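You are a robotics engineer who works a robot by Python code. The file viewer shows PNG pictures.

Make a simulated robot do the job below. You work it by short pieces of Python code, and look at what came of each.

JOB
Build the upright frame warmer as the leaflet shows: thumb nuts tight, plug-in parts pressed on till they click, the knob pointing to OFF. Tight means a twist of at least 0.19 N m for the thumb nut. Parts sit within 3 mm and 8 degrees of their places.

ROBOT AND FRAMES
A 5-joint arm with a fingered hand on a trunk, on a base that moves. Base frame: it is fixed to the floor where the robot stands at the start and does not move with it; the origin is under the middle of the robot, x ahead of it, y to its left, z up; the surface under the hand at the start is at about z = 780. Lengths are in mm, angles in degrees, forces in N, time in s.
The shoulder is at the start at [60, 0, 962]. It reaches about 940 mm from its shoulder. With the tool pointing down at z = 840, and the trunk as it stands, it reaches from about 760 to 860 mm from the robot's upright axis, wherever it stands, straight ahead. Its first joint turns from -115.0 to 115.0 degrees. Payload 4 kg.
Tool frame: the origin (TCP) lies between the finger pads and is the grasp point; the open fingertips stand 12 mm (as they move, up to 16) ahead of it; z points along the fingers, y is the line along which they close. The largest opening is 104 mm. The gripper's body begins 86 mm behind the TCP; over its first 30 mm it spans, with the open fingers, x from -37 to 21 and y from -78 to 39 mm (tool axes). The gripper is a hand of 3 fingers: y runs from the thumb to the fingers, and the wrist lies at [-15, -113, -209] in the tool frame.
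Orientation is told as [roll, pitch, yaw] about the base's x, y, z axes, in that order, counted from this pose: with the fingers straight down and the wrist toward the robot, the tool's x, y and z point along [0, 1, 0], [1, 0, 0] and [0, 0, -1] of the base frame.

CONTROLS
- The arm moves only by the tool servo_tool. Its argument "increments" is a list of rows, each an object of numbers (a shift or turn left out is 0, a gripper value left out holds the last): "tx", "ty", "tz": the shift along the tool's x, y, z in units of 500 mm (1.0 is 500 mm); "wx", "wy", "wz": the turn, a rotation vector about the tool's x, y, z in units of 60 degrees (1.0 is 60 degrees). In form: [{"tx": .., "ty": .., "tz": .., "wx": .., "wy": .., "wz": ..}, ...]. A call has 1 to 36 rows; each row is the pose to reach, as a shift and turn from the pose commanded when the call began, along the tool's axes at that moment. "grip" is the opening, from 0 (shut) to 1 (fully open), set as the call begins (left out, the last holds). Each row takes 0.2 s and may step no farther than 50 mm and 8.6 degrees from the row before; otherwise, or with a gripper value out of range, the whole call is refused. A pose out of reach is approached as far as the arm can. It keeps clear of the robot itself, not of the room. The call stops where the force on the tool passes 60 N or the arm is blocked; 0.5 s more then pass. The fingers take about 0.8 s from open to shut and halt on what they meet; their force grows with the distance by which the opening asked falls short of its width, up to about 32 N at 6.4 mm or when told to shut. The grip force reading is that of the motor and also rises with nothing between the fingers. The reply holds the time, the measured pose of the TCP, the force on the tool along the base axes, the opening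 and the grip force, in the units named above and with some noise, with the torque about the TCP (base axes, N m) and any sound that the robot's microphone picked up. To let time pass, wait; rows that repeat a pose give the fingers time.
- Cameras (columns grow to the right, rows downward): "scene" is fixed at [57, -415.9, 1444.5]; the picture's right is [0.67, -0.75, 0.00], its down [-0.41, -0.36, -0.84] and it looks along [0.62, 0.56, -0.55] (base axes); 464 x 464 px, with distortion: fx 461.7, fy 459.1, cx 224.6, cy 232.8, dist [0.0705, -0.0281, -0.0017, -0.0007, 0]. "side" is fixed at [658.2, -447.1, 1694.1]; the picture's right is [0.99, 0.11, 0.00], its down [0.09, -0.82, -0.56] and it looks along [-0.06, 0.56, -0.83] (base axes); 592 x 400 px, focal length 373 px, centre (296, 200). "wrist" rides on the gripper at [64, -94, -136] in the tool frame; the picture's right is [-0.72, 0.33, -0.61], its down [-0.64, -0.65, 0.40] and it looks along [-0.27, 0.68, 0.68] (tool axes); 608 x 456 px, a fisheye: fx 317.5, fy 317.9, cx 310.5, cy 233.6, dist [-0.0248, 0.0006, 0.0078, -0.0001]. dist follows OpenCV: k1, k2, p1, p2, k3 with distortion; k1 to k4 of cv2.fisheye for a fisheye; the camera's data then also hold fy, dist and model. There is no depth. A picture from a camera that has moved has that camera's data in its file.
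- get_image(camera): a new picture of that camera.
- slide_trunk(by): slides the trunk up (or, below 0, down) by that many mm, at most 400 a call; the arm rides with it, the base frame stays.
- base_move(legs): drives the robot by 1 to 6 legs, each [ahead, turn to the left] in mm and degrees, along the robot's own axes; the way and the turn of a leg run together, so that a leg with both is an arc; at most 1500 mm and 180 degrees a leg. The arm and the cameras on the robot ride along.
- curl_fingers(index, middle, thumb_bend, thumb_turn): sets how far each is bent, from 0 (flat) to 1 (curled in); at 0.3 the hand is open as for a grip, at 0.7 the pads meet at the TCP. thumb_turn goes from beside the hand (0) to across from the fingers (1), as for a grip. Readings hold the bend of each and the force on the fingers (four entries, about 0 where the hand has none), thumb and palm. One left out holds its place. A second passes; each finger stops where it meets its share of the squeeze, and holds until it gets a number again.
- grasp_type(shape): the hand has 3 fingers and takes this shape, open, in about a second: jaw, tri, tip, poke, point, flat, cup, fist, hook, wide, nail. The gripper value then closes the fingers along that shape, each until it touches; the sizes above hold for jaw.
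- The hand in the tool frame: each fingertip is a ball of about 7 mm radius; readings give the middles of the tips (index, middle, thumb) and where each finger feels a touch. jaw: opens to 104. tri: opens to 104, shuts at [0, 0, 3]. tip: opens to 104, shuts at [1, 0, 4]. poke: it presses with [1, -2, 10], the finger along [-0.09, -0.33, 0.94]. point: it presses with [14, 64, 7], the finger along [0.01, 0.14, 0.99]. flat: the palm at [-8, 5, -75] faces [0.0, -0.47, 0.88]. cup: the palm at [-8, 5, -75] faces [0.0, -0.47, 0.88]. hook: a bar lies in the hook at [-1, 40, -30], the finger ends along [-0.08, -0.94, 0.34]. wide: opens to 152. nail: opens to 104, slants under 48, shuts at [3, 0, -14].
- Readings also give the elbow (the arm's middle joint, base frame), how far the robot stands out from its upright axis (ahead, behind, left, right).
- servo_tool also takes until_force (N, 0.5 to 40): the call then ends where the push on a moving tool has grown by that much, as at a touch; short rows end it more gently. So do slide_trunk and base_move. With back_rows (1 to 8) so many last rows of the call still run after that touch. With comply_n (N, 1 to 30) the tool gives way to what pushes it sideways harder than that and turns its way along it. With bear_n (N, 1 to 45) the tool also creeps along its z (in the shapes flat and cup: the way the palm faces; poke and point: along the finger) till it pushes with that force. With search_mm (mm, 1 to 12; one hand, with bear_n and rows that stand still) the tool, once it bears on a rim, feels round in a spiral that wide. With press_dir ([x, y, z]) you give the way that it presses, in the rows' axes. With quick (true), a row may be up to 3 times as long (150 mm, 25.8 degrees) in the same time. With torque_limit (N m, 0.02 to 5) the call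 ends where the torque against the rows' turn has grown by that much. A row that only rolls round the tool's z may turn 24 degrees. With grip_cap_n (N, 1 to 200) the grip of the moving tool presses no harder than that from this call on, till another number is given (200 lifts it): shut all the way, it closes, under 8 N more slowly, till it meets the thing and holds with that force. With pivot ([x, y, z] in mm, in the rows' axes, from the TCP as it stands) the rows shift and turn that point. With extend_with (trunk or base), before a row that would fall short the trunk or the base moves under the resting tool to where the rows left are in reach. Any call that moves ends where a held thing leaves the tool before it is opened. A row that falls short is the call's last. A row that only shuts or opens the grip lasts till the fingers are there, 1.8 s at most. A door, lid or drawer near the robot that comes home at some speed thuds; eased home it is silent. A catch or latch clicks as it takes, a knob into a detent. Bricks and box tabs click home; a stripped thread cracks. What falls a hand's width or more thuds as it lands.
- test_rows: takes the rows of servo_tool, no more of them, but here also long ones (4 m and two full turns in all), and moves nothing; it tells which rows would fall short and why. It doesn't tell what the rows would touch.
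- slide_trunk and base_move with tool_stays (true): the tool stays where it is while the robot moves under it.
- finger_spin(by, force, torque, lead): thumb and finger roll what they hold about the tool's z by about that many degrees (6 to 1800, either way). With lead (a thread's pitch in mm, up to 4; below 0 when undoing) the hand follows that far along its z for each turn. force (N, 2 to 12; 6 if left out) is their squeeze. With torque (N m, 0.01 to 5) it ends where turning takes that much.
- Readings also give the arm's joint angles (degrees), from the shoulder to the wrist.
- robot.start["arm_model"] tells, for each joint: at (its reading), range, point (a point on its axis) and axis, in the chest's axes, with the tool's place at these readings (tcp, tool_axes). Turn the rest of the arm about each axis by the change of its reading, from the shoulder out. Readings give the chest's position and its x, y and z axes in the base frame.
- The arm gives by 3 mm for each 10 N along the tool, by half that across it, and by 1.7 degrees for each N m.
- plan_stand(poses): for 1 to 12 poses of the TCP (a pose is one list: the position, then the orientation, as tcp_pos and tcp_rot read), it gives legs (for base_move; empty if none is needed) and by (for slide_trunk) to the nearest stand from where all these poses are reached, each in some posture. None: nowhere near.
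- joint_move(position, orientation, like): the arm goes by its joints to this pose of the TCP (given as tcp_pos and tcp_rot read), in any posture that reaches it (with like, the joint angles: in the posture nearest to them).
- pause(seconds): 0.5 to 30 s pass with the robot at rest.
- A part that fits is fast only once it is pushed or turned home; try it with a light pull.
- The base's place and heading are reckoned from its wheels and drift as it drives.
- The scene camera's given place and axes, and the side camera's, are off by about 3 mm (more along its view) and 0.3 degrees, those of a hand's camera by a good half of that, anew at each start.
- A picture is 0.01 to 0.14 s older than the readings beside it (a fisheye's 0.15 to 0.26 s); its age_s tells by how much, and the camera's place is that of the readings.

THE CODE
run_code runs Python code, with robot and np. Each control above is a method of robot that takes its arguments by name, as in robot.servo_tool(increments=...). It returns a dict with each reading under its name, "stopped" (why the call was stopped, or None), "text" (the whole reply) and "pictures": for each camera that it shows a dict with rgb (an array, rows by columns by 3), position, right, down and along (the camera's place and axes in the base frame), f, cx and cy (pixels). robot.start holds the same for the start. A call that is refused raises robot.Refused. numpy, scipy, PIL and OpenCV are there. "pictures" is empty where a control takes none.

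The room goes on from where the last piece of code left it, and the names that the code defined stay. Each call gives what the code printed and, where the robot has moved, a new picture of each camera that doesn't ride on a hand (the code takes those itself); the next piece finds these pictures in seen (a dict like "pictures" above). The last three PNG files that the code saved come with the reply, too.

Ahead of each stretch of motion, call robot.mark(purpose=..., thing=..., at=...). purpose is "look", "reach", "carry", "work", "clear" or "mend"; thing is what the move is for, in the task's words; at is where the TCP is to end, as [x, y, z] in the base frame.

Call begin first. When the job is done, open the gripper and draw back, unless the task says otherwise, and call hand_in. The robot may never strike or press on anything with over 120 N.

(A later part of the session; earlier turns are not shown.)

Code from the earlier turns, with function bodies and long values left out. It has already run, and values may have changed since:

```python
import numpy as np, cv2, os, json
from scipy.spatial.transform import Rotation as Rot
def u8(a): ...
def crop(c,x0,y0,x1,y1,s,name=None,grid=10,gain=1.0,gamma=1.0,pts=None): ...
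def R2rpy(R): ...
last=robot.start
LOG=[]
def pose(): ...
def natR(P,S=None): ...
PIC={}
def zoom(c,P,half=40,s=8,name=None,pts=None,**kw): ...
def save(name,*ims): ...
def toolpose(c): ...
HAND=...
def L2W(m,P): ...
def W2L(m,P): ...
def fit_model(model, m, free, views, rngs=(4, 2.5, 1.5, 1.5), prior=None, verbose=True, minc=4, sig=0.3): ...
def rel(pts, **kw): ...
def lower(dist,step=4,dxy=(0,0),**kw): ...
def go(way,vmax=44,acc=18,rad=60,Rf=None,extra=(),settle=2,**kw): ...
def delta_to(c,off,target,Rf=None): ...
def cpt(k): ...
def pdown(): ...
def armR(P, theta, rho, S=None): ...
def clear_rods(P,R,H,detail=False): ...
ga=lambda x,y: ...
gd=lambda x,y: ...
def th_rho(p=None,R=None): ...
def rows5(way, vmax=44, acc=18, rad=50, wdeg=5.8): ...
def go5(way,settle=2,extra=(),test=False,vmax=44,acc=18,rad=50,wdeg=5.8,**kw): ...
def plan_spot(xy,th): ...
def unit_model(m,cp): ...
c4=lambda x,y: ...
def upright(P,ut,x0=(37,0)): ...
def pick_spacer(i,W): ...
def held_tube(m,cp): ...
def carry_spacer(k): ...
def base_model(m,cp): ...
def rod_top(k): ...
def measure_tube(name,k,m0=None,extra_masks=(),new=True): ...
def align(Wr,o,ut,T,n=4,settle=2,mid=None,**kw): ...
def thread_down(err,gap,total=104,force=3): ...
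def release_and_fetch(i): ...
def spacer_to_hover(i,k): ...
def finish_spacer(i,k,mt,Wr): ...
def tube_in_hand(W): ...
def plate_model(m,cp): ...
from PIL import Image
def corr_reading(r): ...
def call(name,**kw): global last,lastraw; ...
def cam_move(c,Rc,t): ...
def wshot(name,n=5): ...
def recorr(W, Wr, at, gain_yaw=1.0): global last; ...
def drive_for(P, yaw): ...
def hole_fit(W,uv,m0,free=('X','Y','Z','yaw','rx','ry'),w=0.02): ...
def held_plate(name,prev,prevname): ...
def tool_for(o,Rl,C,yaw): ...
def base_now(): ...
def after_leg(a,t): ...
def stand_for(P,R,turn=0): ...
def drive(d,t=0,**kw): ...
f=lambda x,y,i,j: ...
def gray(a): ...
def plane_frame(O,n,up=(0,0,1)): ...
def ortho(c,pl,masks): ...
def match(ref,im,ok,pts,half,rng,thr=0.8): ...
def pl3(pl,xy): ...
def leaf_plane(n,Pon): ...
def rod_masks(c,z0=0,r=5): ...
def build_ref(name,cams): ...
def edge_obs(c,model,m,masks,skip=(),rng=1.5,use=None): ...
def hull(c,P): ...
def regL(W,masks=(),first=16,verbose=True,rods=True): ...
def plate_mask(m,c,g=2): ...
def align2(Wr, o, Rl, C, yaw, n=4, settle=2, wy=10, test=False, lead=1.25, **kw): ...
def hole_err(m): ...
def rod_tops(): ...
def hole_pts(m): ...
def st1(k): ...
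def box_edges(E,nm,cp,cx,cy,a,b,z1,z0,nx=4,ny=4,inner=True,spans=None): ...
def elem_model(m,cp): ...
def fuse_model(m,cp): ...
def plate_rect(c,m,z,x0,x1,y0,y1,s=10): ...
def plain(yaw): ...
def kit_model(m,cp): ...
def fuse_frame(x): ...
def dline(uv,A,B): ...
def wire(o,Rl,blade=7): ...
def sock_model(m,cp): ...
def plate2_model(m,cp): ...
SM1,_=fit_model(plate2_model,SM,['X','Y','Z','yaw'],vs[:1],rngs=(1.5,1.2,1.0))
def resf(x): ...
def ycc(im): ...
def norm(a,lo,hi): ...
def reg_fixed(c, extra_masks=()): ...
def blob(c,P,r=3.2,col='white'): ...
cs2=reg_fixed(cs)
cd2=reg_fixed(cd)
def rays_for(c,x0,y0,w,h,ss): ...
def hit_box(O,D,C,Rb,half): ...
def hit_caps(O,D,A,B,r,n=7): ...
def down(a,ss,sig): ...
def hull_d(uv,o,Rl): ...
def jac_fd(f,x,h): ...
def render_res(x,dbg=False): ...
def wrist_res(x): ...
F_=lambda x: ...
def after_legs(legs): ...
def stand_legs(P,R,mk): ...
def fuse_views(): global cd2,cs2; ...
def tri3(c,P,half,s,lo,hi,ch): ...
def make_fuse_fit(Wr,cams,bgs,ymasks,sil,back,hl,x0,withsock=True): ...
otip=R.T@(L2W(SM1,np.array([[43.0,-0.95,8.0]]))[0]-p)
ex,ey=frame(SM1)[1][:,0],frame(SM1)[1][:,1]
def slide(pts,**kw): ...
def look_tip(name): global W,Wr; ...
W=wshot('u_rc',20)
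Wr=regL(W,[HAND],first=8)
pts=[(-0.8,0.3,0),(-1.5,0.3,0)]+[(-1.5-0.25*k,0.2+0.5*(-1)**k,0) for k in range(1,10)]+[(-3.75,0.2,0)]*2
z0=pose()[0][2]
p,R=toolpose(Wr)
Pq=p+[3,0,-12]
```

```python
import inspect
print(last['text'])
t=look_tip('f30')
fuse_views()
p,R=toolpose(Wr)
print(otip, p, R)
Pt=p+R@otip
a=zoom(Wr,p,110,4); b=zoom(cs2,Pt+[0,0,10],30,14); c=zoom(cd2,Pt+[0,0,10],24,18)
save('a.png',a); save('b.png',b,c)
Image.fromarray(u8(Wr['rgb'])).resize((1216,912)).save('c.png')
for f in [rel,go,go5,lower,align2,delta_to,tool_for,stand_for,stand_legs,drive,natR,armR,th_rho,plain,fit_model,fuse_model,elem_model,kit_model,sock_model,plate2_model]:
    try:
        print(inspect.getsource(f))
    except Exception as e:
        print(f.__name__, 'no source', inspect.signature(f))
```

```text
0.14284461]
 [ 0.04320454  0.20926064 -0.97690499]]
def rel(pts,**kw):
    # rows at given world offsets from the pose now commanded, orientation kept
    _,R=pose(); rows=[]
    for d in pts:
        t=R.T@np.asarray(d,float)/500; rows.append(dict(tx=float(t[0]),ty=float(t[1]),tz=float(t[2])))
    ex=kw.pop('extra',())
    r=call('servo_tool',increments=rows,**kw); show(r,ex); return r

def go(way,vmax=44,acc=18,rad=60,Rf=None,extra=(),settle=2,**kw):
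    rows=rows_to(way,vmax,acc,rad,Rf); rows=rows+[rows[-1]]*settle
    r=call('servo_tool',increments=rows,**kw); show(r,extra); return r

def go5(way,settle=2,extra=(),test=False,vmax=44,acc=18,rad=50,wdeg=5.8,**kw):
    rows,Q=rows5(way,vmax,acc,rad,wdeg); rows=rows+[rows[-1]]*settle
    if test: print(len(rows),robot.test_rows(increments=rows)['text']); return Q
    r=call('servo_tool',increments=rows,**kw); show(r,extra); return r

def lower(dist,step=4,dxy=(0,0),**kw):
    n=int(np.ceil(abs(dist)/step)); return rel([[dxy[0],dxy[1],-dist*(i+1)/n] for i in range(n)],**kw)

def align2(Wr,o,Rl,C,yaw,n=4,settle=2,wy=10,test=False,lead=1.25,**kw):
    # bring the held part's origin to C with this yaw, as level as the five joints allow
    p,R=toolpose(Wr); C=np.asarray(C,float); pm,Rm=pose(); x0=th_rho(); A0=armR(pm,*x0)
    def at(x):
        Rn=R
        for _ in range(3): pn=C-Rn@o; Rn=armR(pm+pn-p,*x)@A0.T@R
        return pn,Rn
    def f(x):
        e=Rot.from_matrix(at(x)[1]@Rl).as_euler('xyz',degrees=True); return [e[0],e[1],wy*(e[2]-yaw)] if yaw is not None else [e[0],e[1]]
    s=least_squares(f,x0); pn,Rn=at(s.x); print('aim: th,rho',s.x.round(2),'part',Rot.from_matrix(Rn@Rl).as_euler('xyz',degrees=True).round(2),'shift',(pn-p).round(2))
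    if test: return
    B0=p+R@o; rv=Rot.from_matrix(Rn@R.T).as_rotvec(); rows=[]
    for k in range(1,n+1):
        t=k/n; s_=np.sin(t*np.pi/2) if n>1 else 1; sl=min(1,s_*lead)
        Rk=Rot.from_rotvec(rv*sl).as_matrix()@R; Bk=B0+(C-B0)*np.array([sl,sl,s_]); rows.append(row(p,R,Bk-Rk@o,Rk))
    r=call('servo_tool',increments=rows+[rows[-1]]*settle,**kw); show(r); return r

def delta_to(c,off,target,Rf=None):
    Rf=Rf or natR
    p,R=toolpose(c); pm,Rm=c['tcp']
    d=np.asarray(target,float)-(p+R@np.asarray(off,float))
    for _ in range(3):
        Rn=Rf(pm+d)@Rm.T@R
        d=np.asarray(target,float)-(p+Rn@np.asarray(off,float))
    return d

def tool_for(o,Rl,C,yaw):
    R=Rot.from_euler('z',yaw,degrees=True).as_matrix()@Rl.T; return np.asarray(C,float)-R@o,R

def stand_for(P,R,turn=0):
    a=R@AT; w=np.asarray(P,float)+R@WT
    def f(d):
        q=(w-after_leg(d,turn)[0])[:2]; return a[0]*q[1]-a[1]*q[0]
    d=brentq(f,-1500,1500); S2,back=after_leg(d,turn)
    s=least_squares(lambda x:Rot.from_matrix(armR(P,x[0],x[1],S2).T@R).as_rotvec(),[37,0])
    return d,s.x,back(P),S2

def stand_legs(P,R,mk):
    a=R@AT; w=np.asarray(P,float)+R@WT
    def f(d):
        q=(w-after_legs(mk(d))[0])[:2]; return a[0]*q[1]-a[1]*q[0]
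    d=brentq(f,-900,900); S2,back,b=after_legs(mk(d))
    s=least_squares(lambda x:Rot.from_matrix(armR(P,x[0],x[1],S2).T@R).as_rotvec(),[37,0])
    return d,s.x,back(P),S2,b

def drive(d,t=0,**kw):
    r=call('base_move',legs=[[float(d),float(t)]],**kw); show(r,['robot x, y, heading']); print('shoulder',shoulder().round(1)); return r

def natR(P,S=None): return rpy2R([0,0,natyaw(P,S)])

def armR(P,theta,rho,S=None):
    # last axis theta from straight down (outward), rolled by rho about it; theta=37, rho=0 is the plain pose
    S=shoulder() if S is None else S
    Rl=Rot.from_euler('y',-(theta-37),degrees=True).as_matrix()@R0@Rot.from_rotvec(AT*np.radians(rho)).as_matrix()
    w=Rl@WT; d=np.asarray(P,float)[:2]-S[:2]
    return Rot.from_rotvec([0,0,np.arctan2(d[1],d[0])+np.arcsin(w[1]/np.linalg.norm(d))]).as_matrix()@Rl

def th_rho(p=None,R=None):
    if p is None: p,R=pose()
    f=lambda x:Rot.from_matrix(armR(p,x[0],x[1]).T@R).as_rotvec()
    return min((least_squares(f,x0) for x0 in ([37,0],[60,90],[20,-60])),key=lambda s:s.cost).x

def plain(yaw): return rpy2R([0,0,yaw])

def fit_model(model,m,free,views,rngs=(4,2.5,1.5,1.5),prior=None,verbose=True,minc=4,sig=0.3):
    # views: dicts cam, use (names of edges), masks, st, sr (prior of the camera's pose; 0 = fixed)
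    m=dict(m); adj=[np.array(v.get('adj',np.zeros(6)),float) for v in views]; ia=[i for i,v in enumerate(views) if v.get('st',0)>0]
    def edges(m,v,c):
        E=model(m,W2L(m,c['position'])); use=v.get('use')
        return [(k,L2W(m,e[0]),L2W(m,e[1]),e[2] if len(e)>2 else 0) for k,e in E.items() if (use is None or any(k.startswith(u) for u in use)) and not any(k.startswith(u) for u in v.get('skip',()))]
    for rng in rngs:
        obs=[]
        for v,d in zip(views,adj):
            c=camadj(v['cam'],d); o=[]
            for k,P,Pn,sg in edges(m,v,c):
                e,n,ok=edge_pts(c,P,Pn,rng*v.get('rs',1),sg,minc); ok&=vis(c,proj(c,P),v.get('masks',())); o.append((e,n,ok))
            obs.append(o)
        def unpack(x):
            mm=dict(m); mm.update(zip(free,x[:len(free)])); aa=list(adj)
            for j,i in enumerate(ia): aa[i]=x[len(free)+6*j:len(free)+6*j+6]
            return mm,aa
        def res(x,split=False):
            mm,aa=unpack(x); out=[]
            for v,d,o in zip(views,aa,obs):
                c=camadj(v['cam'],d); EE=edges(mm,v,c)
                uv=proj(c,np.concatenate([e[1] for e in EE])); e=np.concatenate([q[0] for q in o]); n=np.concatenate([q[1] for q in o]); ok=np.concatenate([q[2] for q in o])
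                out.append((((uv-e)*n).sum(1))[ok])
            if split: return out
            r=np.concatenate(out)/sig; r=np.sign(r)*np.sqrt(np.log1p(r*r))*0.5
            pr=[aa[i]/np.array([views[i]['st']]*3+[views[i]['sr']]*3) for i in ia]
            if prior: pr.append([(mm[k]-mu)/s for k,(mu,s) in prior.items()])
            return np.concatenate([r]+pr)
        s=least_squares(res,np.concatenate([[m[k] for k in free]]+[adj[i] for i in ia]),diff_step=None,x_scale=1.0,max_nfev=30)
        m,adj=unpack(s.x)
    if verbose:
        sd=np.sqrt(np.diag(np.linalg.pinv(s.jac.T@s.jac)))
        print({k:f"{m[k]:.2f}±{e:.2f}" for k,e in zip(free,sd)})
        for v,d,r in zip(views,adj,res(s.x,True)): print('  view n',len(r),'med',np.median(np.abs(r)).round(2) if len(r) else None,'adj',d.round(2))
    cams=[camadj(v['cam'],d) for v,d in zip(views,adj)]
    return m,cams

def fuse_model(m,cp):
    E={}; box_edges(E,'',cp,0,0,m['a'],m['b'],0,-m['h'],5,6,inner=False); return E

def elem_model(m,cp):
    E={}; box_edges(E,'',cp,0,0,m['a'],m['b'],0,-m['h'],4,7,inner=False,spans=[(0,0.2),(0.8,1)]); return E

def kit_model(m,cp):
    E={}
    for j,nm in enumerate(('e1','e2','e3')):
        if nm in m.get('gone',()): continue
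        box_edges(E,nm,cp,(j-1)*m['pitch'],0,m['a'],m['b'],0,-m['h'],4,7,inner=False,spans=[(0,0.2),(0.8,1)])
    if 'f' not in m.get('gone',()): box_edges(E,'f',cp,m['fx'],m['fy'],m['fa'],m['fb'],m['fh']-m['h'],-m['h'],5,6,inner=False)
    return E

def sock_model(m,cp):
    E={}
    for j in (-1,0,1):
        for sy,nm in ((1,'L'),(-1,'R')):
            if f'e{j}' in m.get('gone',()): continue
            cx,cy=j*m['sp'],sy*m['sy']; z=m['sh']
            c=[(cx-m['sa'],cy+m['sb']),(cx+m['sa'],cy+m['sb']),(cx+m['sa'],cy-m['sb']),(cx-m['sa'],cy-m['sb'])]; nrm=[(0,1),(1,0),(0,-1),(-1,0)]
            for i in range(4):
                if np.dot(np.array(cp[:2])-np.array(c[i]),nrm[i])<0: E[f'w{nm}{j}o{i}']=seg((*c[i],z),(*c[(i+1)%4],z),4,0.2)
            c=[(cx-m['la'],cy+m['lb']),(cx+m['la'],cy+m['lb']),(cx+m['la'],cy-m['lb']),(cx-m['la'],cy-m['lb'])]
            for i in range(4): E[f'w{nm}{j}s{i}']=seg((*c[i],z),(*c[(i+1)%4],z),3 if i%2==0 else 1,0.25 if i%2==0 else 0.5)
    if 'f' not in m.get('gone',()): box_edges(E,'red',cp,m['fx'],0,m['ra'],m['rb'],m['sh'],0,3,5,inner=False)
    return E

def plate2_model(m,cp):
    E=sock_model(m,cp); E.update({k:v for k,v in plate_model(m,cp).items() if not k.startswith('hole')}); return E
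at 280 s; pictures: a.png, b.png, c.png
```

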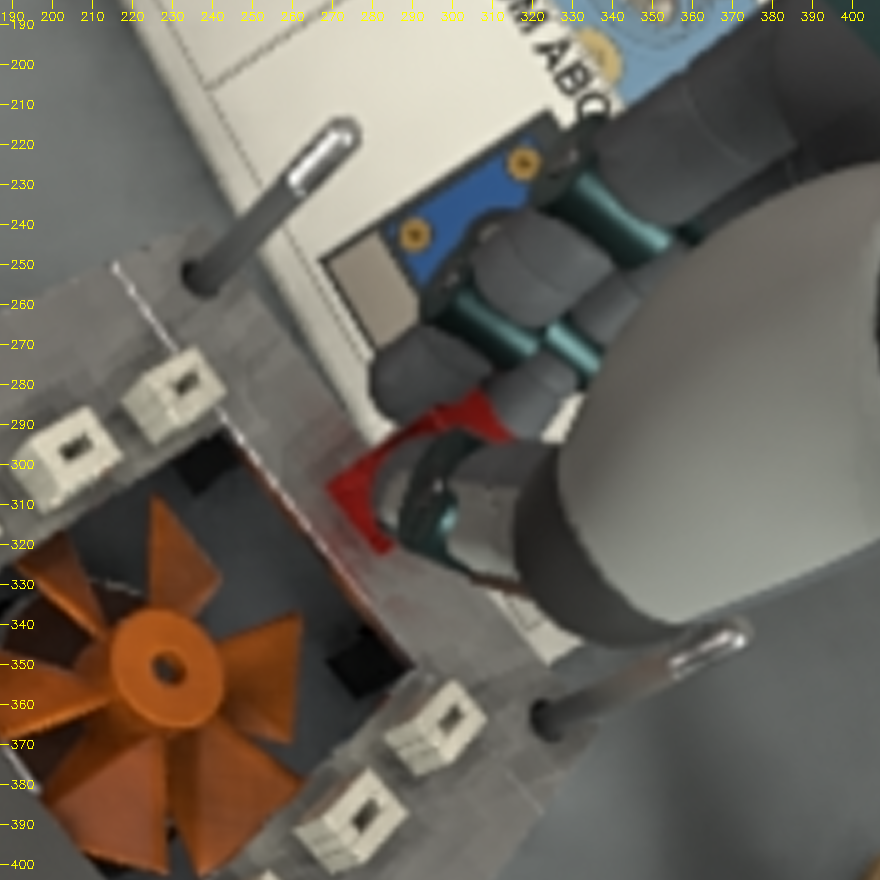

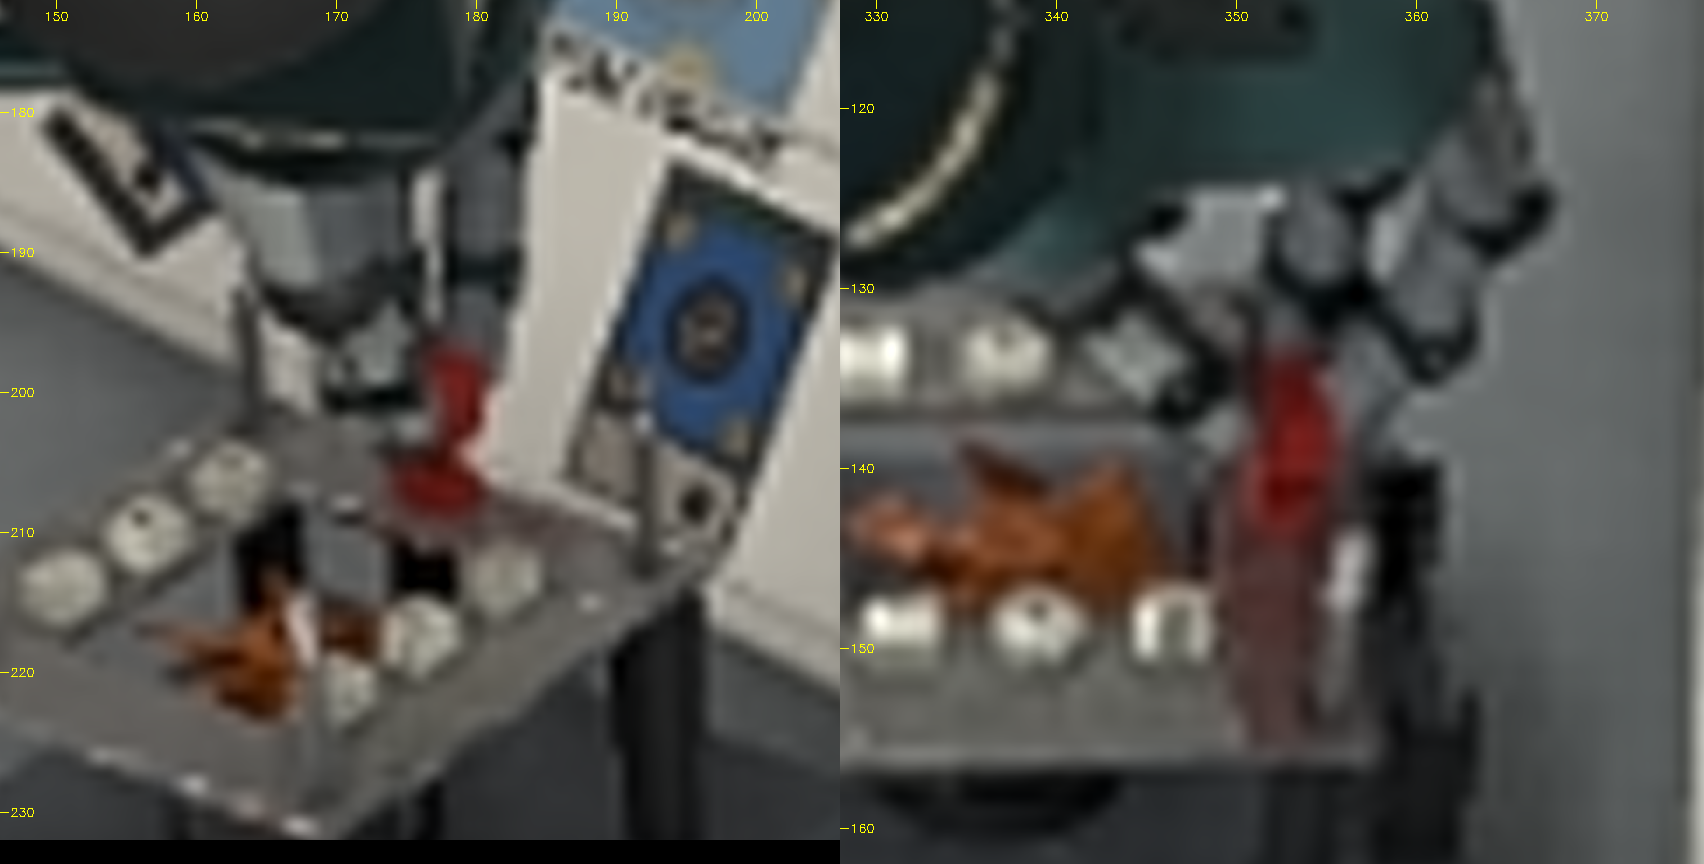

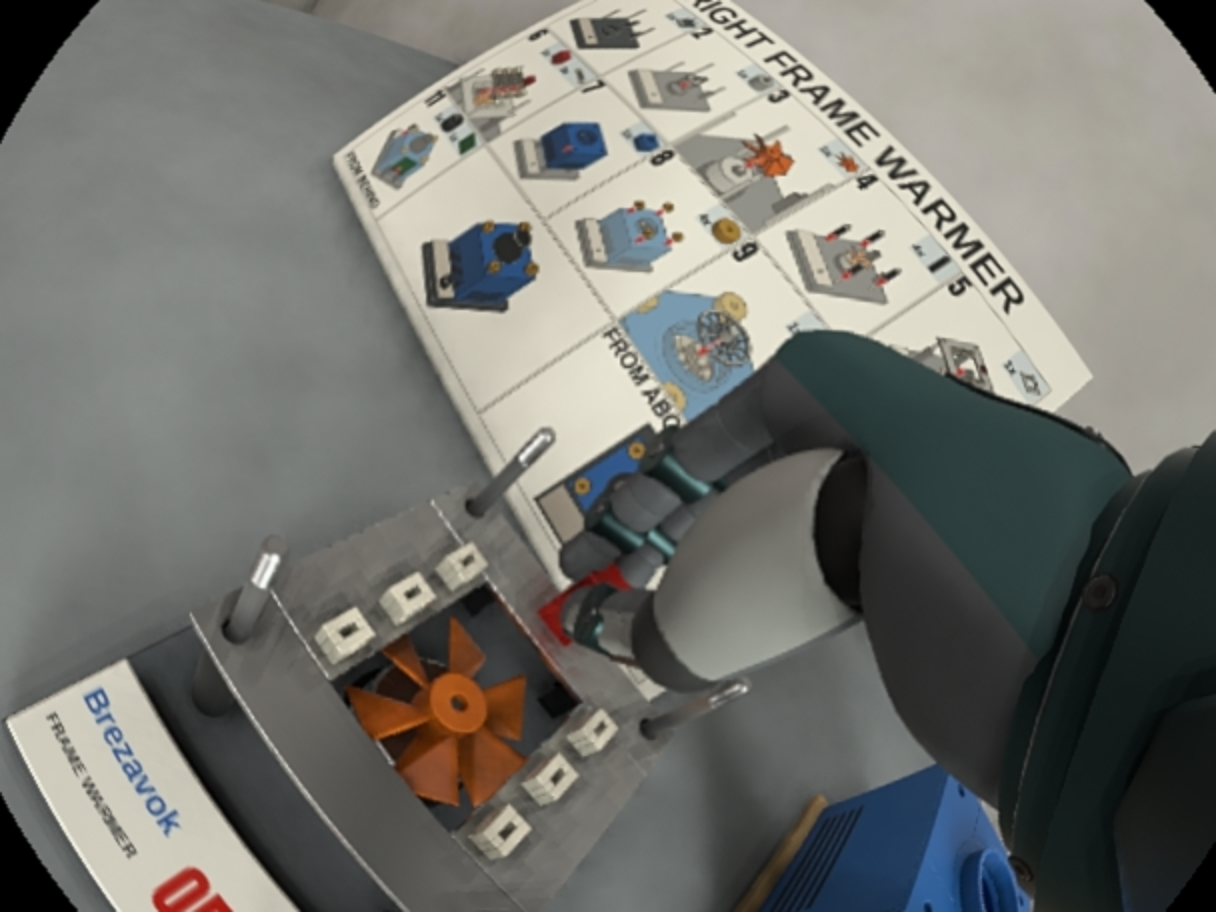

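```python
print(list(PIC.keys())[-25:])
print(last['text'])
print(otip, SM1)
def boxpts(m,cx,cy,a,b,z0,z1,n=12):
    P=[]
    c=[(cx-a,cy-b),(cx+a,cy-b),(cx+a,cy+b),(cx-a,cy+b)]
    for i in range(4):
        for t in np.linspace(0,1,n):
            q=np.array(c[i])*(1-t)+np.array(c[(i+1)%4])*t
            P+= [(*q,z0),(*q,z1),(*c[i],z0*(1-t)+z1*t)]
    return L2W(m,np.array(P))
sk=boxpts(SM1,44,0,4.1,7,0,8.1)
a=crop(Wr,255,265,335,335,12,gain=1.6,gamma=0.8); b=crop(Wr,255,265,335,335,12,gain=1.6,gamma=0.8,pts=sk)
save('a.png',a,b)
ks=list(PIC.keys())[-12:]
ims=[crop(PIC[k],255,265,335,335,6,gain=1.6,gamma=0.8) for k in ks]
for im,k in zip(ims,ks): cv2.putText(im,k,(380,400),0,0.8,(255,255,255),2)
Image.fromarray(np.vstack([np.hstack(ims[i:i+4]) for i in (0,4,8)])).save('b.png')
```

```text
['u_r', 'u_r2', 'u_r3', 'u_r4', 'u_r5', 'u_r6', 'u_r7', 'u_r8', 'u_r9', 'u_r4r', 'u_r5r', 'u_r6r', 'u_r7r', 'u_r8r', 'u_r9r', 'u_ra', 'u_rb', 'u_rc', 'u_rd', 'u_re', 'u_rf', 'u_rg', 'u_rh', 'u_ri', 'f30']
time: 280.2
tcp_pos: [734.1, 357.4, 881.1]
tcp_rot: [2.7, -12.2, 30.6]
contact_force: [0.6, -1.3, 3.4]
mean force: [1.15, -0.51, 3.38]
ft_torque: [0.01, 0.0, -0.03]
gripper_width: 2.3
grip_force: 10.9
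shape: fingers
bend: [0.68, 0.65, 0.68, 1.0]
finger forces: [4.6, 8.8, 0.0, 0.1, 8.6, 0.1]
fingertips: [[5.9, 9.4, 4.7], [-8.8, 12.8, 4.4], [-2.3, -5.7, 1.7]]
touch: [[2.5, 7.4, 3.7], [-7.7, 10.1, 4.2], [-3.6, -1.1, 2.0]]
joint angles: [-87.7, 40.0, 0.0, 91.7, 0.0, -1.0, 3.4]
elbow: [370.7, 98.5, 1266.0]
joints allow a turn about the tool's z of: [0.0, 0.0]
trunk travel left (down, up): [-546.0, 444.0]
robot x, y, heading: [126.7, 10.4, -54.7]
stands out: [286.0, 286.0, 737.0, 326.0]
chest position: [130.2, 10.5, 1032.3]
chest axes: [[0.5827, -0.8127, -0.0001], [0.8127, 0.5827, -0.0001], [0.0001, 0.0, 1.0]]
[-3.63857698 -1.37414764 19.58605094] {'X': np.float64(697.959209130156), 'Y': np.float64(341.22352402231564), 'Z': np.float64(854.5660169754734), 'yaw': np.float64(7.444896633970545), 'a': np.float64(54.952409354668646), 'b': np.float64(54.98389414639921), 't': 2.0, 'wa': np.float64(31.66600373613539), 'wb': 26, 'hr': np.float64(3.5747744122697243), 'rx': 0, 'ry': 0, 'sp': np.float64(22.980803523488923), 'sy': np.float64(30.943396482219445), 'sh': np.float64(8.133718966714678), 'sa': np.float64(5.669153718090718), 'sb': np.float64(4.232804819346083), 'la': np.float64(2.5611378573349652), 'lb': np.float64(1.122510495107952), 'fx': 44, 'ra': 4.1, 'rb': 7.0}
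at 280 s; pictures: a.png, b.png
```

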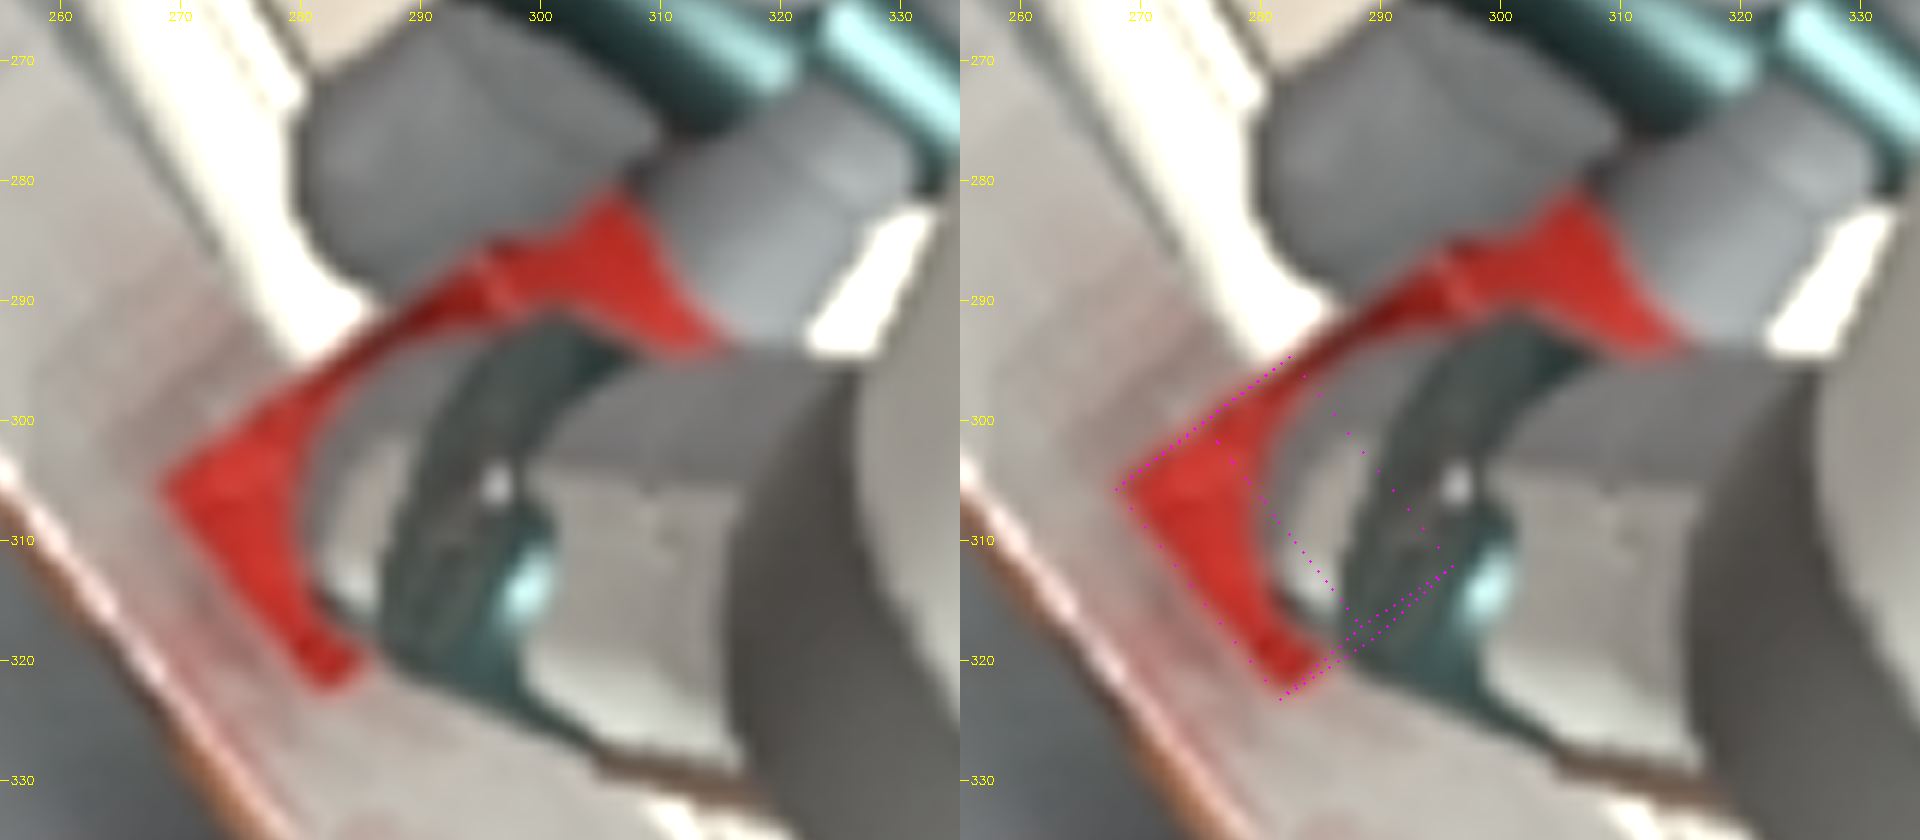

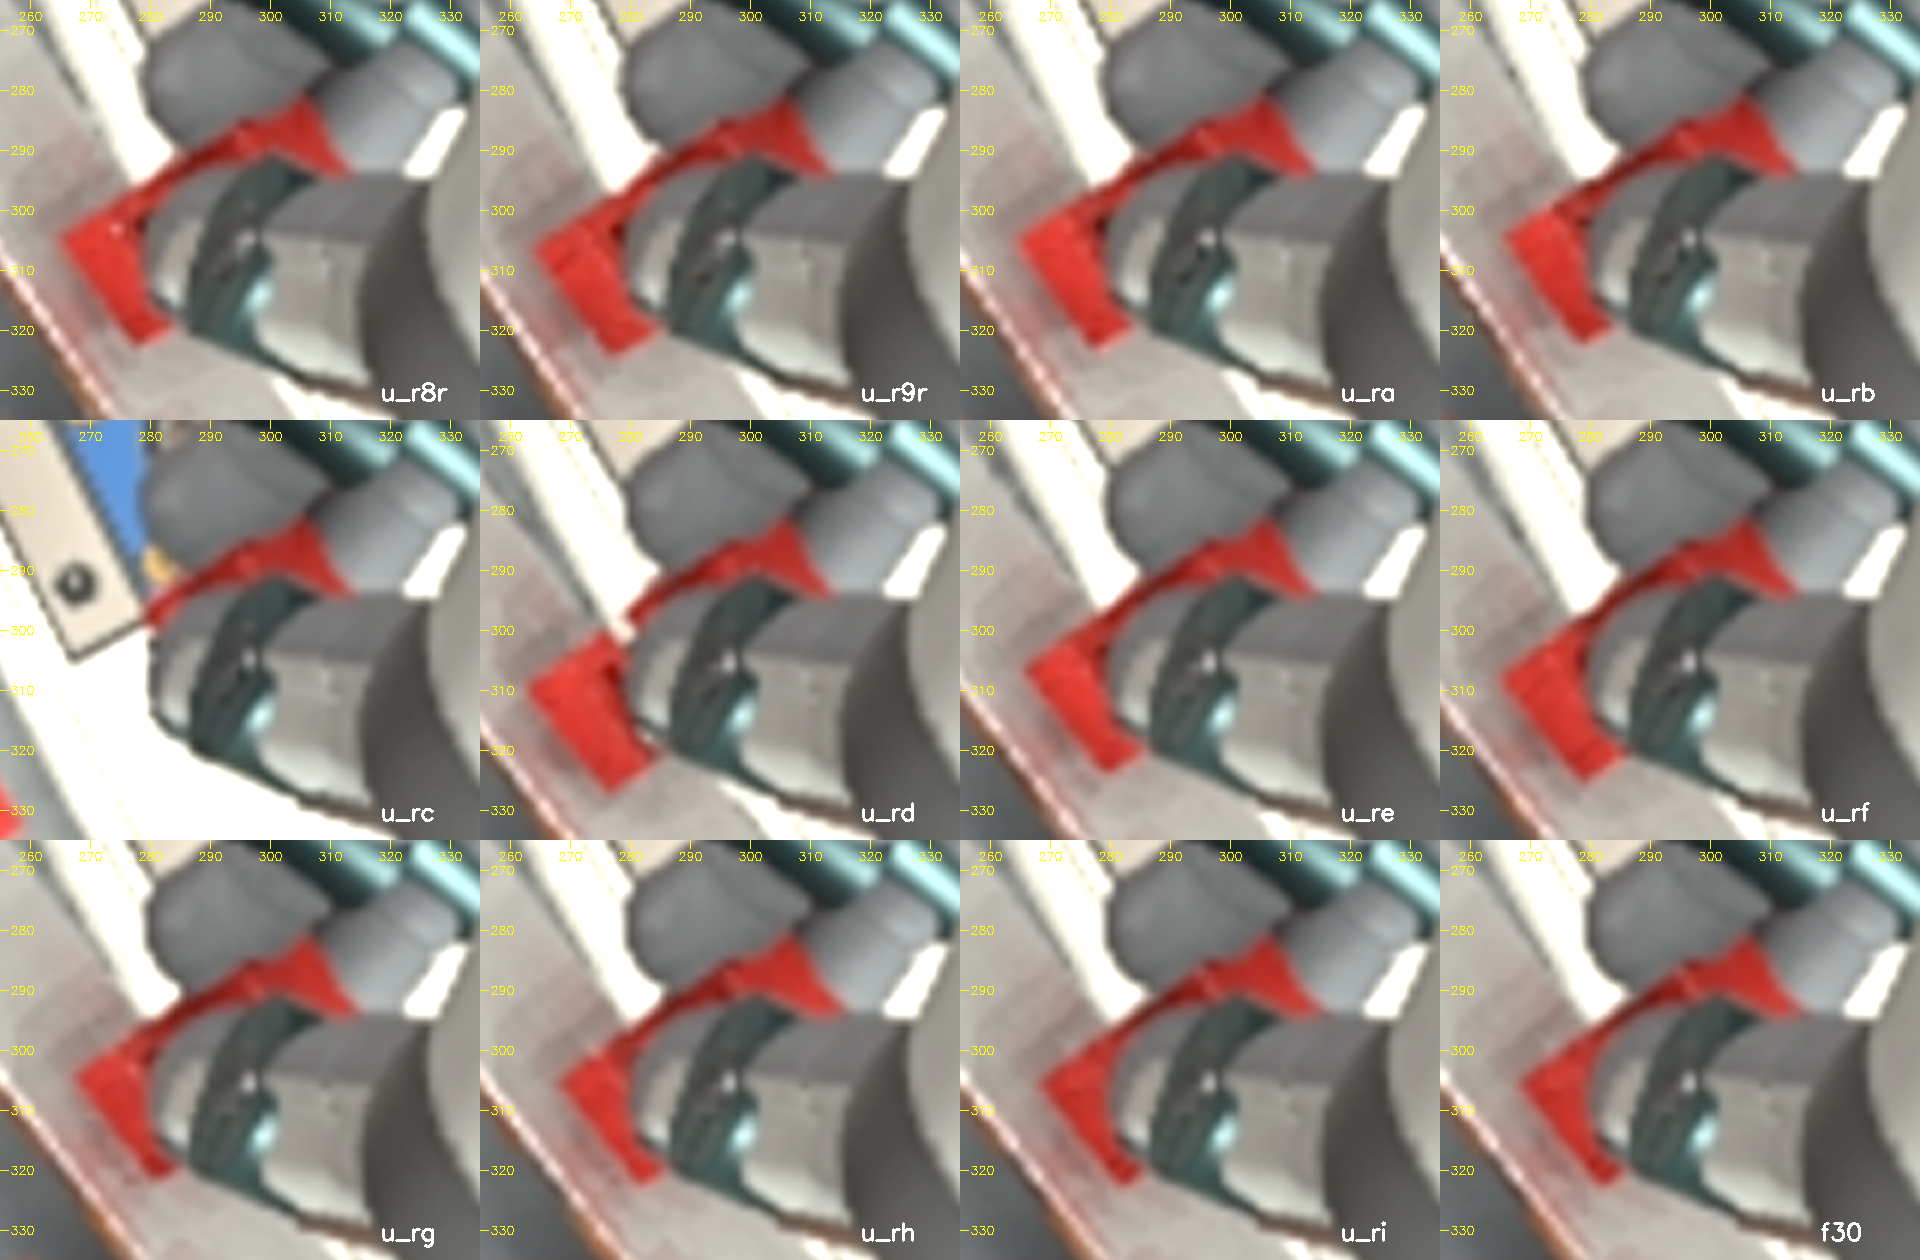

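```python
for k in ['u_r8r','u_r9r','u_ra','u_rb','u_rc','u_rd','u_re','u_rf','u_rg','u_rh','u_ri']:
    try:
        w=regL(PIC[k],[HAND],first=8,verbose=False); p_,R_=toolpose(w); print(k,W2L(SM1,p_+R_@otip).round(2),R2rpy(R_).round(1),'cam',W2L(SM1,w['position']).round(1))
    except Exception as e: print(k,e)
for n,kw,r in LOG[-14:]:
    print(n,{k:v for k,v in kw.items() if k not in('increments','press_dir')},len(kw.get('increments',[])),r['tcp_pos'],r.get('mean force'),r['contact_force'],r['ft_torque'],r['fingertips'],r.get('touch'),r['finger forces'])
def fuse_pts(tip,eul,n=14,a=5.6,b=7.5,h=14.8,bl=7):
    Rr=Rot.from_euler('xyz',eul,degrees=True).as_matrix(); m0=dict(X=0,Y=0,Z=0,yaw=0)
    P=np.vstack([boxpts(m0,0,0,a,b,bl,bl+h,n),boxpts(m0,0,0,0.7,3.6,0,bl,5)])
    return L2W(SM1,P@Rr.T+np.array(tip))
fp=fuse_pts([43.7,-0.2,7.1],[0,0,0])
a=crop(Wr,265,268,325,318,15,gain=1.6,gamma=0.8,pts=fp); b=crop(PIC['u_rc'],265,268,325,318,15,gain=1.6,gamma=0.8)
save('a.png',a,b)
save('b.png',crop(cs2,168,192,188,212,45,pts=np.vstack([fp,sk])),crop(cd2,343,128,363,148,45,pts=np.vstack([fp,sk])))
```

```text
u_r8r [43.07 -0.59  8.76] [  0.  -11.4  32.7] cam [-99.    7.7 145.5]
u_r9r [44.88  0.    8.54] [  0.  -11.4  32.7] cam [-97.2   8.3 145.2]
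u_ra [43.4  -0.98  8.56] [  0.  -11.5  32.7] cam [-98.9   7.3 145. ]
u_rb [42.27 -0.74  8.42] [  0.  -11.5  32.7] cam [-99.9   7.4 145. ]
u_rc [41.31 -0.57 47.71] [  0.1 -11.4  32.7] cam [-100.7    7.6  184.5]
u_rd [44.24  0.45 11.05] [  2.5 -12.   30. ] cam [-96.4   8.5 149.2]
u_re [42.65  0.02  8.79] [  2.5 -12.   30. ] cam [-98.1   8.  146.8]
u_rf [44.48  0.34  8.59] [  2.4 -12.   30. ] cam [-96.3   8.4 146.6]
u_rg [41.28 -0.4   7.6 ] [  2.5 -12.1  30. ] cam [-99.6   7.4 145.5]
u_rh [41.7   0.37  7.05] [  2.5 -12.2  30. ] cam [-99.4   8.  144.8]
u_ri [41.55  0.66  7.41] [  2.5 -12.1  30. ] cam [-99.2   8.3 145.4]
servo_tool {'until_force': 2.0} 11 [736.4, 357.5, 880.6] None [-0.9, -0.7, 0.9] [-0.02, -0.03, -0.05] [[7.3, 9.6, 4.9], [-9.6, 11.9, 5.1], [-1.0, -6.7, 1.8]] [[2.4, 7.1, 4.5], [-7.9, 9.0, 4.0], [-3.2, -1.8, 3.3]] [5.2, 8.3, 0.0, 0.0, 8.5, 0.0]
servo_tool {} 4 [734.3, 355.9, 882.5] [-0.03, -0.36, -0.06] [0.1, -1.2, 0.0] [-0.01, 0.02, 0.0] [[7.3, 9.6, 4.9], [-9.6, 11.9, 5.1], [-1.0, -6.7, 1.8]] [[2.9, 7.2, 3.7], [-7.8, 9.0, 4.3], [-2.5, -1.6, 3.5]] [5.1, 8.2, 0.0, 0.0, 8.0, 0.0]
servo_tool {'until_force': 2.0} 10 [735.8, 356.6, 881.8] None [-0.4, -0.2, 1.0] [-0.02, -0.03, -0.01] [[7.3, 9.6, 4.9], [-9.6, 11.9, 5.1], [-1.0, -6.7, 1.8]] [[2.8, 8.6, 4.3], [-8.1, 8.5, 3.9], [-2.7, -1.7, 2.5]] [5.1, 8.2, 0.0, 0.1, 8.2, 0.1]
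servo_tool {} 6 [735.0, 356.7, 880.9] [0.53, -0.07, 1.32] [0.8, 0.4, 1.8] [0.0, 0.0, 0.03] [[7.3, 9.6, 4.9], [-9.6, 11.9, 5.1], [-1.0, -6.7, 1.8]] [[3.4, 8.4, 3.4], [-7.9, 10.2, 4.1], [-3.0, -0.2, 3.8]] [5.0, 8.2, 0.0, 0.0, 7.9, 0.1]
servo_tool {} 8 [736.7, 357.6, 881.1] [-0.58, 0.2, 2.56] [-0.9, 0.1, 3.3] [0.0, 0.01, -0.02] [[7.3, 9.6, 4.9], [-9.6, 11.9, 5.1], [-2.2, -7.1, 2.9]] [[3.6, 8.4, 3.7], [-7.6, 9.8, 3.1], [-2.6, -0.6, 2.7]] [5.1, 8.0, 0.0, 0.1, 8.9, 0.0]
servo_tool {} 9 [736.0, 356.2, 882.4] [0.5, 0.92, 3.01] [1.7, 0.4, 2.7] [-0.01, -0.01, 0.01] [[7.3, 9.6, 4.9], [-8.8, 12.8, 4.4], [-1.4, -5.5, 2.6]] [[3.4, 8.6, 4.4], [-8.2, 9.4, 4.0], [-2.6, -1.9, 3.0]] [5.3, 8.4, 0.1, 0.1, 7.7, 0.0]
servo_tool {} 7 [734.5, 357.0, 882.0] [0.67, 0.27, 3.31] [0.6, 0.6, 1.7] [0.0, -0.05, 0.03] [[7.3, 9.6, 4.9], [-8.8, 12.8, 4.4], [-1.4, -5.5, 2.6]] [[3.2, 8.2, 4.4], [-8.6, 9.7, 4.1], [-3.4, -0.9, 2.1]] [4.8, 8.5, 0.0, 0.1, 7.9, 0.1]
servo_tool {} 7 [733.9, 356.3, 921.4] [0.09, 0.12, -0.01] [-0.2, 0.8, -0.4] [-0.03, 0.04, -0.02] [[7.3, 9.6, 4.9], [-8.8, 12.8, 4.4], [-1.4, -5.5, 2.6]] [[3.2, 8.1, 3.4], [-7.5, 10.1, 4.6], [-3.5, -0.7, 3.4]] [4.8, 7.9, 0.0, 0.0, 7.9, 0.1]
servo_tool {} 6 [736.3, 357.4, 883.3] [0.35, -0.04, -0.26] [-0.9, 0.3, 0.2] [0.01, -0.02, -0.01] [[5.9, 9.4, 4.7], [-8.8, 12.8, 4.4], [-1.4, -5.5, 2.6]] [[2.3, 8.4, 4.7], [-8.3, 9.5, 4.0], [-3.1, -0.9, 2.9]] [5.2, 8.2, 0.0, 0.1, 8.1, 0.0]
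servo_tool {'until_force': 3.0} 11 [735.8, 356.3, 881.9] None [-0.9, -0.8, 1.6] [-0.03, -0.04, -0.04] [[5.9, 9.4, 4.7], [-8.8, 12.8, 4.4], [-1.4, -5.5, 2.6]] [[2.8, 8.4, 3.6], [-8.5, 10.3, 4.0], [-3.2, -1.5, 2.6]] [5.3, 8.2, 0.0, 0.0, 8.3, 0.0]
servo_tool {'bear_n': 2.0} 10 [736.8, 357.1, 882.4] None [0.3, -0.5, 1.6] [0.01, 0.02, 0.0] [[5.9, 9.4, 4.7], [-8.8, 12.8, 4.4], [-1.4, -5.5, 2.6]] [[3.4, 8.4, 4.1], [-8.0, 10.0, 4.2], [-2.8, -1.4, 3.3]] [5.2, 8.2, 0.0, 0.0, 8.4, 0.0]
servo_tool {'bear_n': 2.0} 13 [733.7, 356.1, 881.1] None [0.6, -1.0, 3.7] [-0.02, -0.04, -0.01] [[5.9, 9.4, 4.7], [-8.8, 12.8, 4.4], [-1.4, -5.5, 2.6]] [[3.7, 7.7, 4.6], [-7.9, 10.6, 4.2], [-3.0, -0.7, 1.6]] [4.7, 8.6, 0.0, 0.1, 7.9, 0.0]
servo_tool {'bear_n': 6.0} 6 [734.3, 357.2, 880.7] [0.18, -0.6, 5.67] [0.2, -0.4, 6.0] [-0.01, -0.08, -0.04] [[5.9, 9.4, 4.7], [-8.8, 12.8, 4.4], [-2.2, -5.9, 1.5]] [[3.8, 7.9, 4.2], [-7.7, 10.3, 4.1], [-4.1, -1.4, 2.9]] [4.9, 8.8, 0.0, 0.0, 8.9, 0.1]
servo_tool {'bear_n': 2.5} 6 [734.1, 357.4, 881.1] [1.15, -0.51, 3.38] [0.6, -1.3, 3.4] [0.01, 0.0, -0.03] [[5.9, 9.4, 4.7], [-8.8, 12.8, 4.4], [-2.3, -5.7, 1.7]] [[2.5, 7.4, 3.7], [-7.7, 10.1, 4.2], [-3.6, -1.1, 2.0]] [4.6, 8.8, 0.0, 0.1, 8.6, 0.1]
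at 280 s; pictures: a.png, b.png
```

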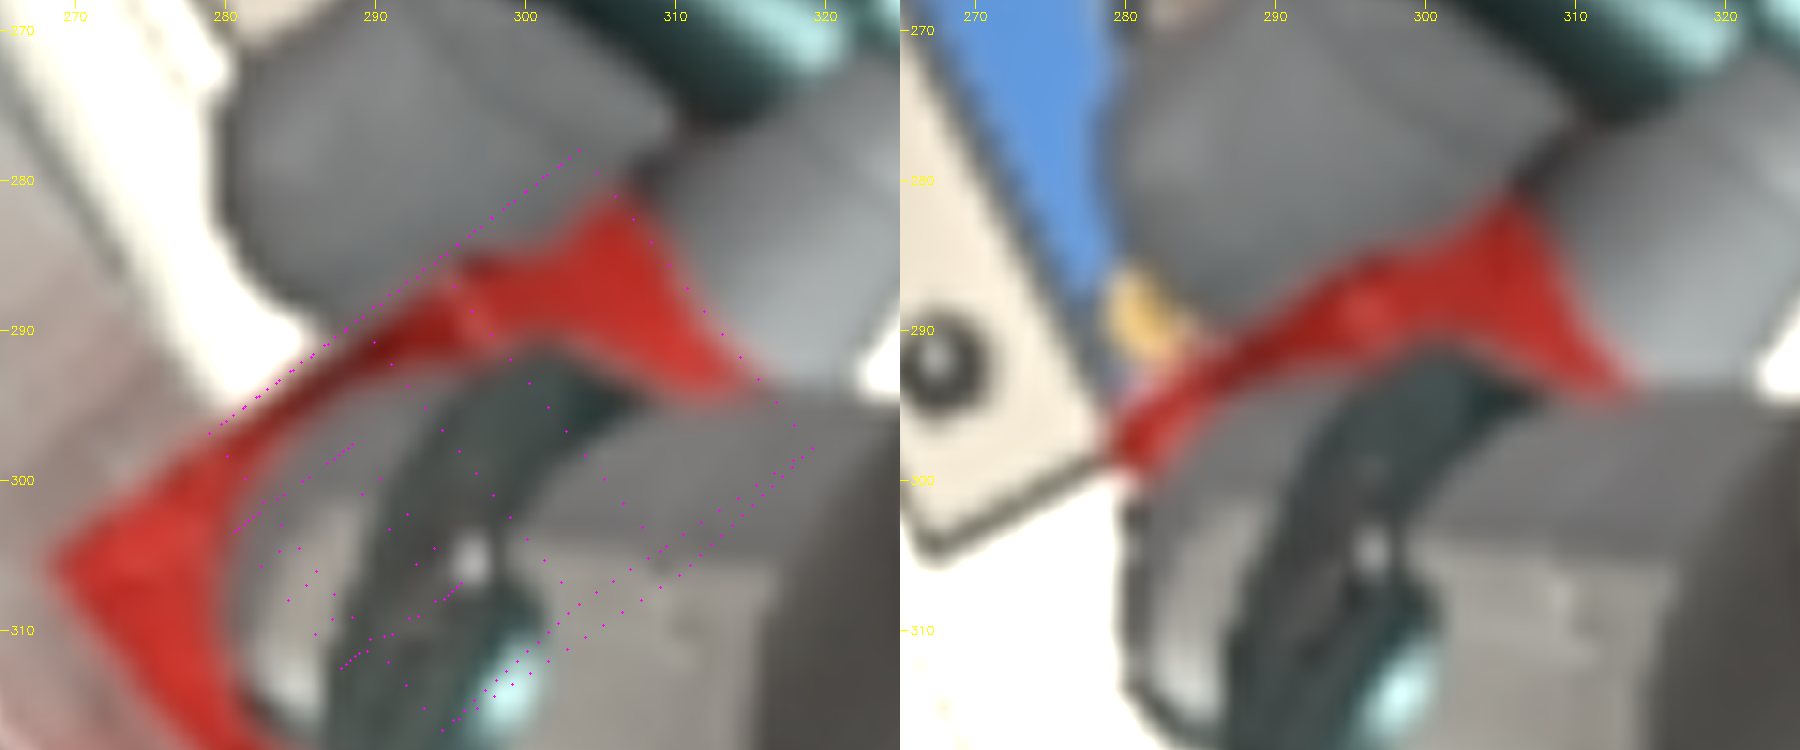

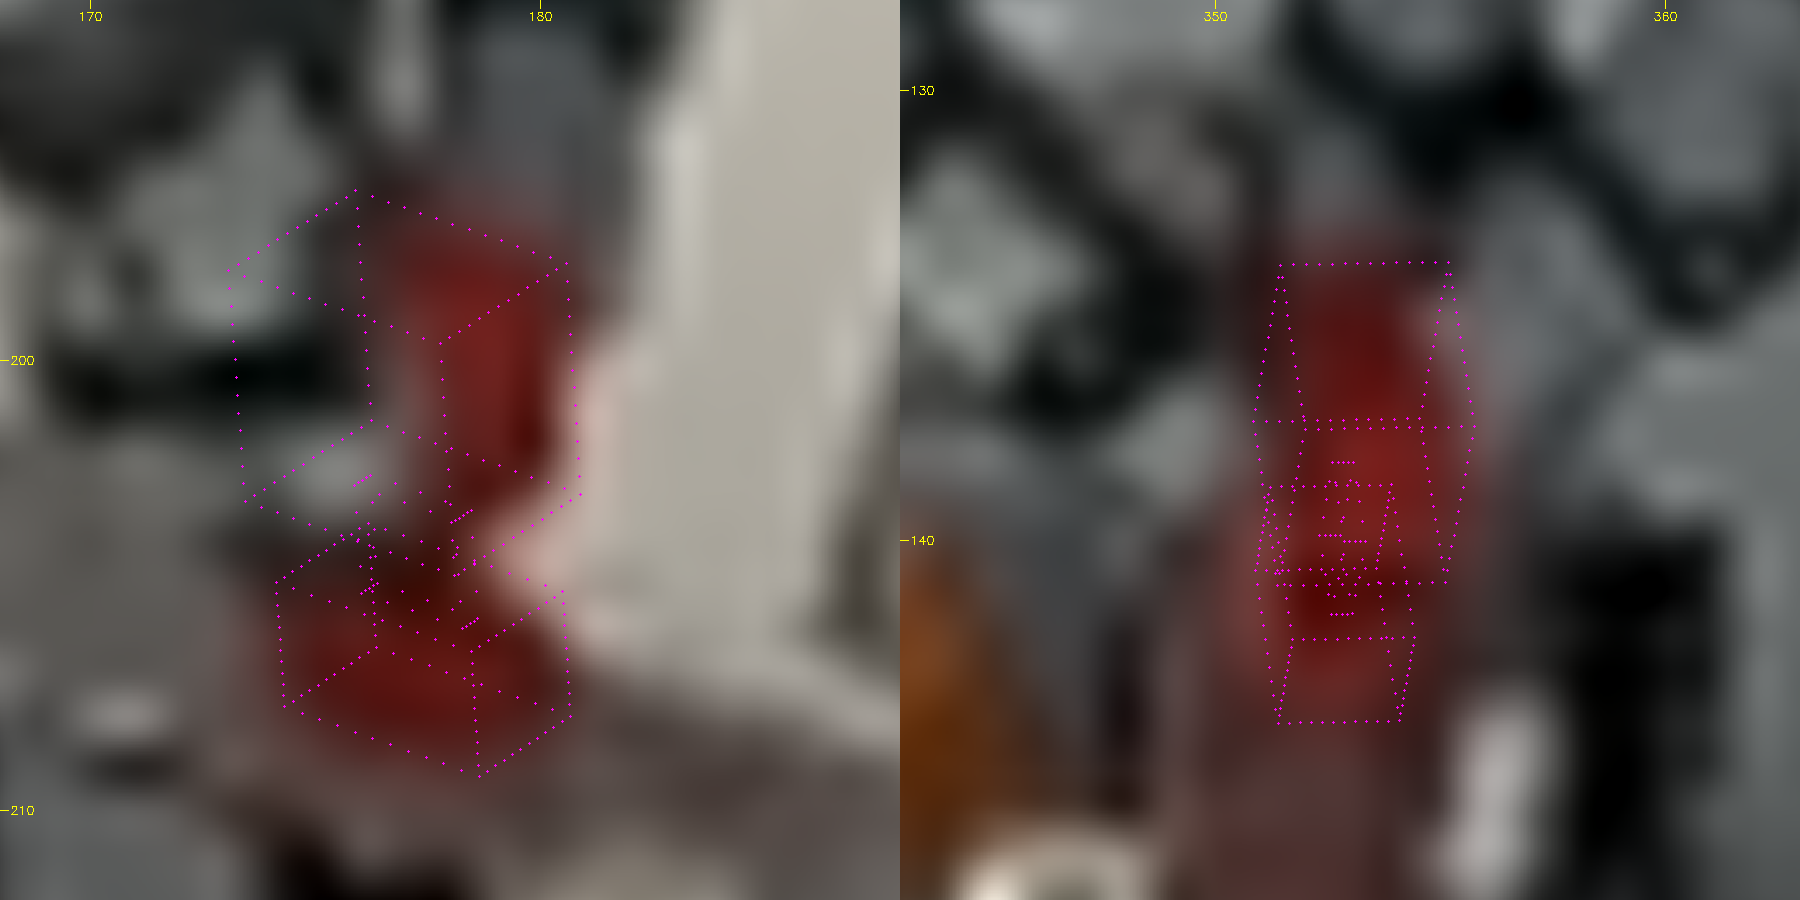

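```python
def look2(name):
    global W,Wr,SMn
    W=wshot(name,8); Wr=regL(W,[HAND],first=8,verbose=False); p,R=toolpose(Wr)
    SMn,_=fit_model(plate2_model,dict(SM1,gone=('f',)),['X','Y','yaw'],[dict(cam=Wr,use=['w'],masks=[HAND])],rngs=(2.5,1.5,1.5),verbose=False)
    print('tip',W2L(SM1,p+R@otip).round(2),'rel plate',W2L(SMn,p+R@otip).round(2),'plate',W2L(SM1,np.array([SMn['X'],SMn['Y'],SMn['Z']])).round(2),round(SMn['yaw'],2))
look2('f31')
print(ex,ey)
robot.mark(purpose='work',thing='fuse',at=[734,358,875])
r=slide([(0,0.3*i,0) for i in range(1,8)]+[(0,2.1,0)]*2,bear_n=2.5,press_dir=pdown(),extra=['fingertips','finger forces'])
look2('f32')
save('a.png',crop(PIC['f31'],255,265,335,335,12,gain=1.6,gamma=0.8),crop(Wr,255,265,335,335,12,gain=1.6,gamma=0.8))
```

```text
f31 tool by camera [733.4 351.2 880.1] [  2.6  -12.19  30.  ]
tip [41.55  0.66  7.41] rel plate [41.94  0.66  7.41] plate [-0.38 -0.13  0.  ] 7.63
[0.99156993 0.12957262 0.        ] [-0.12957262  0.99156993  0.        ]
stopped=None | time=282.2 | tcp_pos=[734.0, 351.2, 880.0] | tcp_rot=[2.7, -12.2, 29.95] | contact_force=[0.3, -1.7, 3.6] | ft_torque=[-0.04, -0.01, -0.01] | gripper_width=2.2 | grip_force=10.4 | fingertips=[[5.9, 9.4, 4.7], [-8.8, 12.8, 4.4], [-3.0, -5.2, 1.1]] | finger forces=[4.2, 8.5, 0.0, 0.1, 9.0, 0.1]
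   > mean force: [0.1, -2.02, 3.09]
   > touch: [[3.0, 7.6, 4.3], [-8.3, 10.0, 4.4], [-3.7, -1.6, 2.7]]
   > joints allow a turn about the tool's z of: [0.0, 0.0]
f32 tool by camera [734.  352.3 881.6] [  2.65 -12.28  30.12]
tip [41.91  2.3   7.3 ] rel plate [42.26  1.95  7.3 ] plate [-0.34  0.15  0.  ] 7.72
at 282 s; pictures: scene, side, a.png
```

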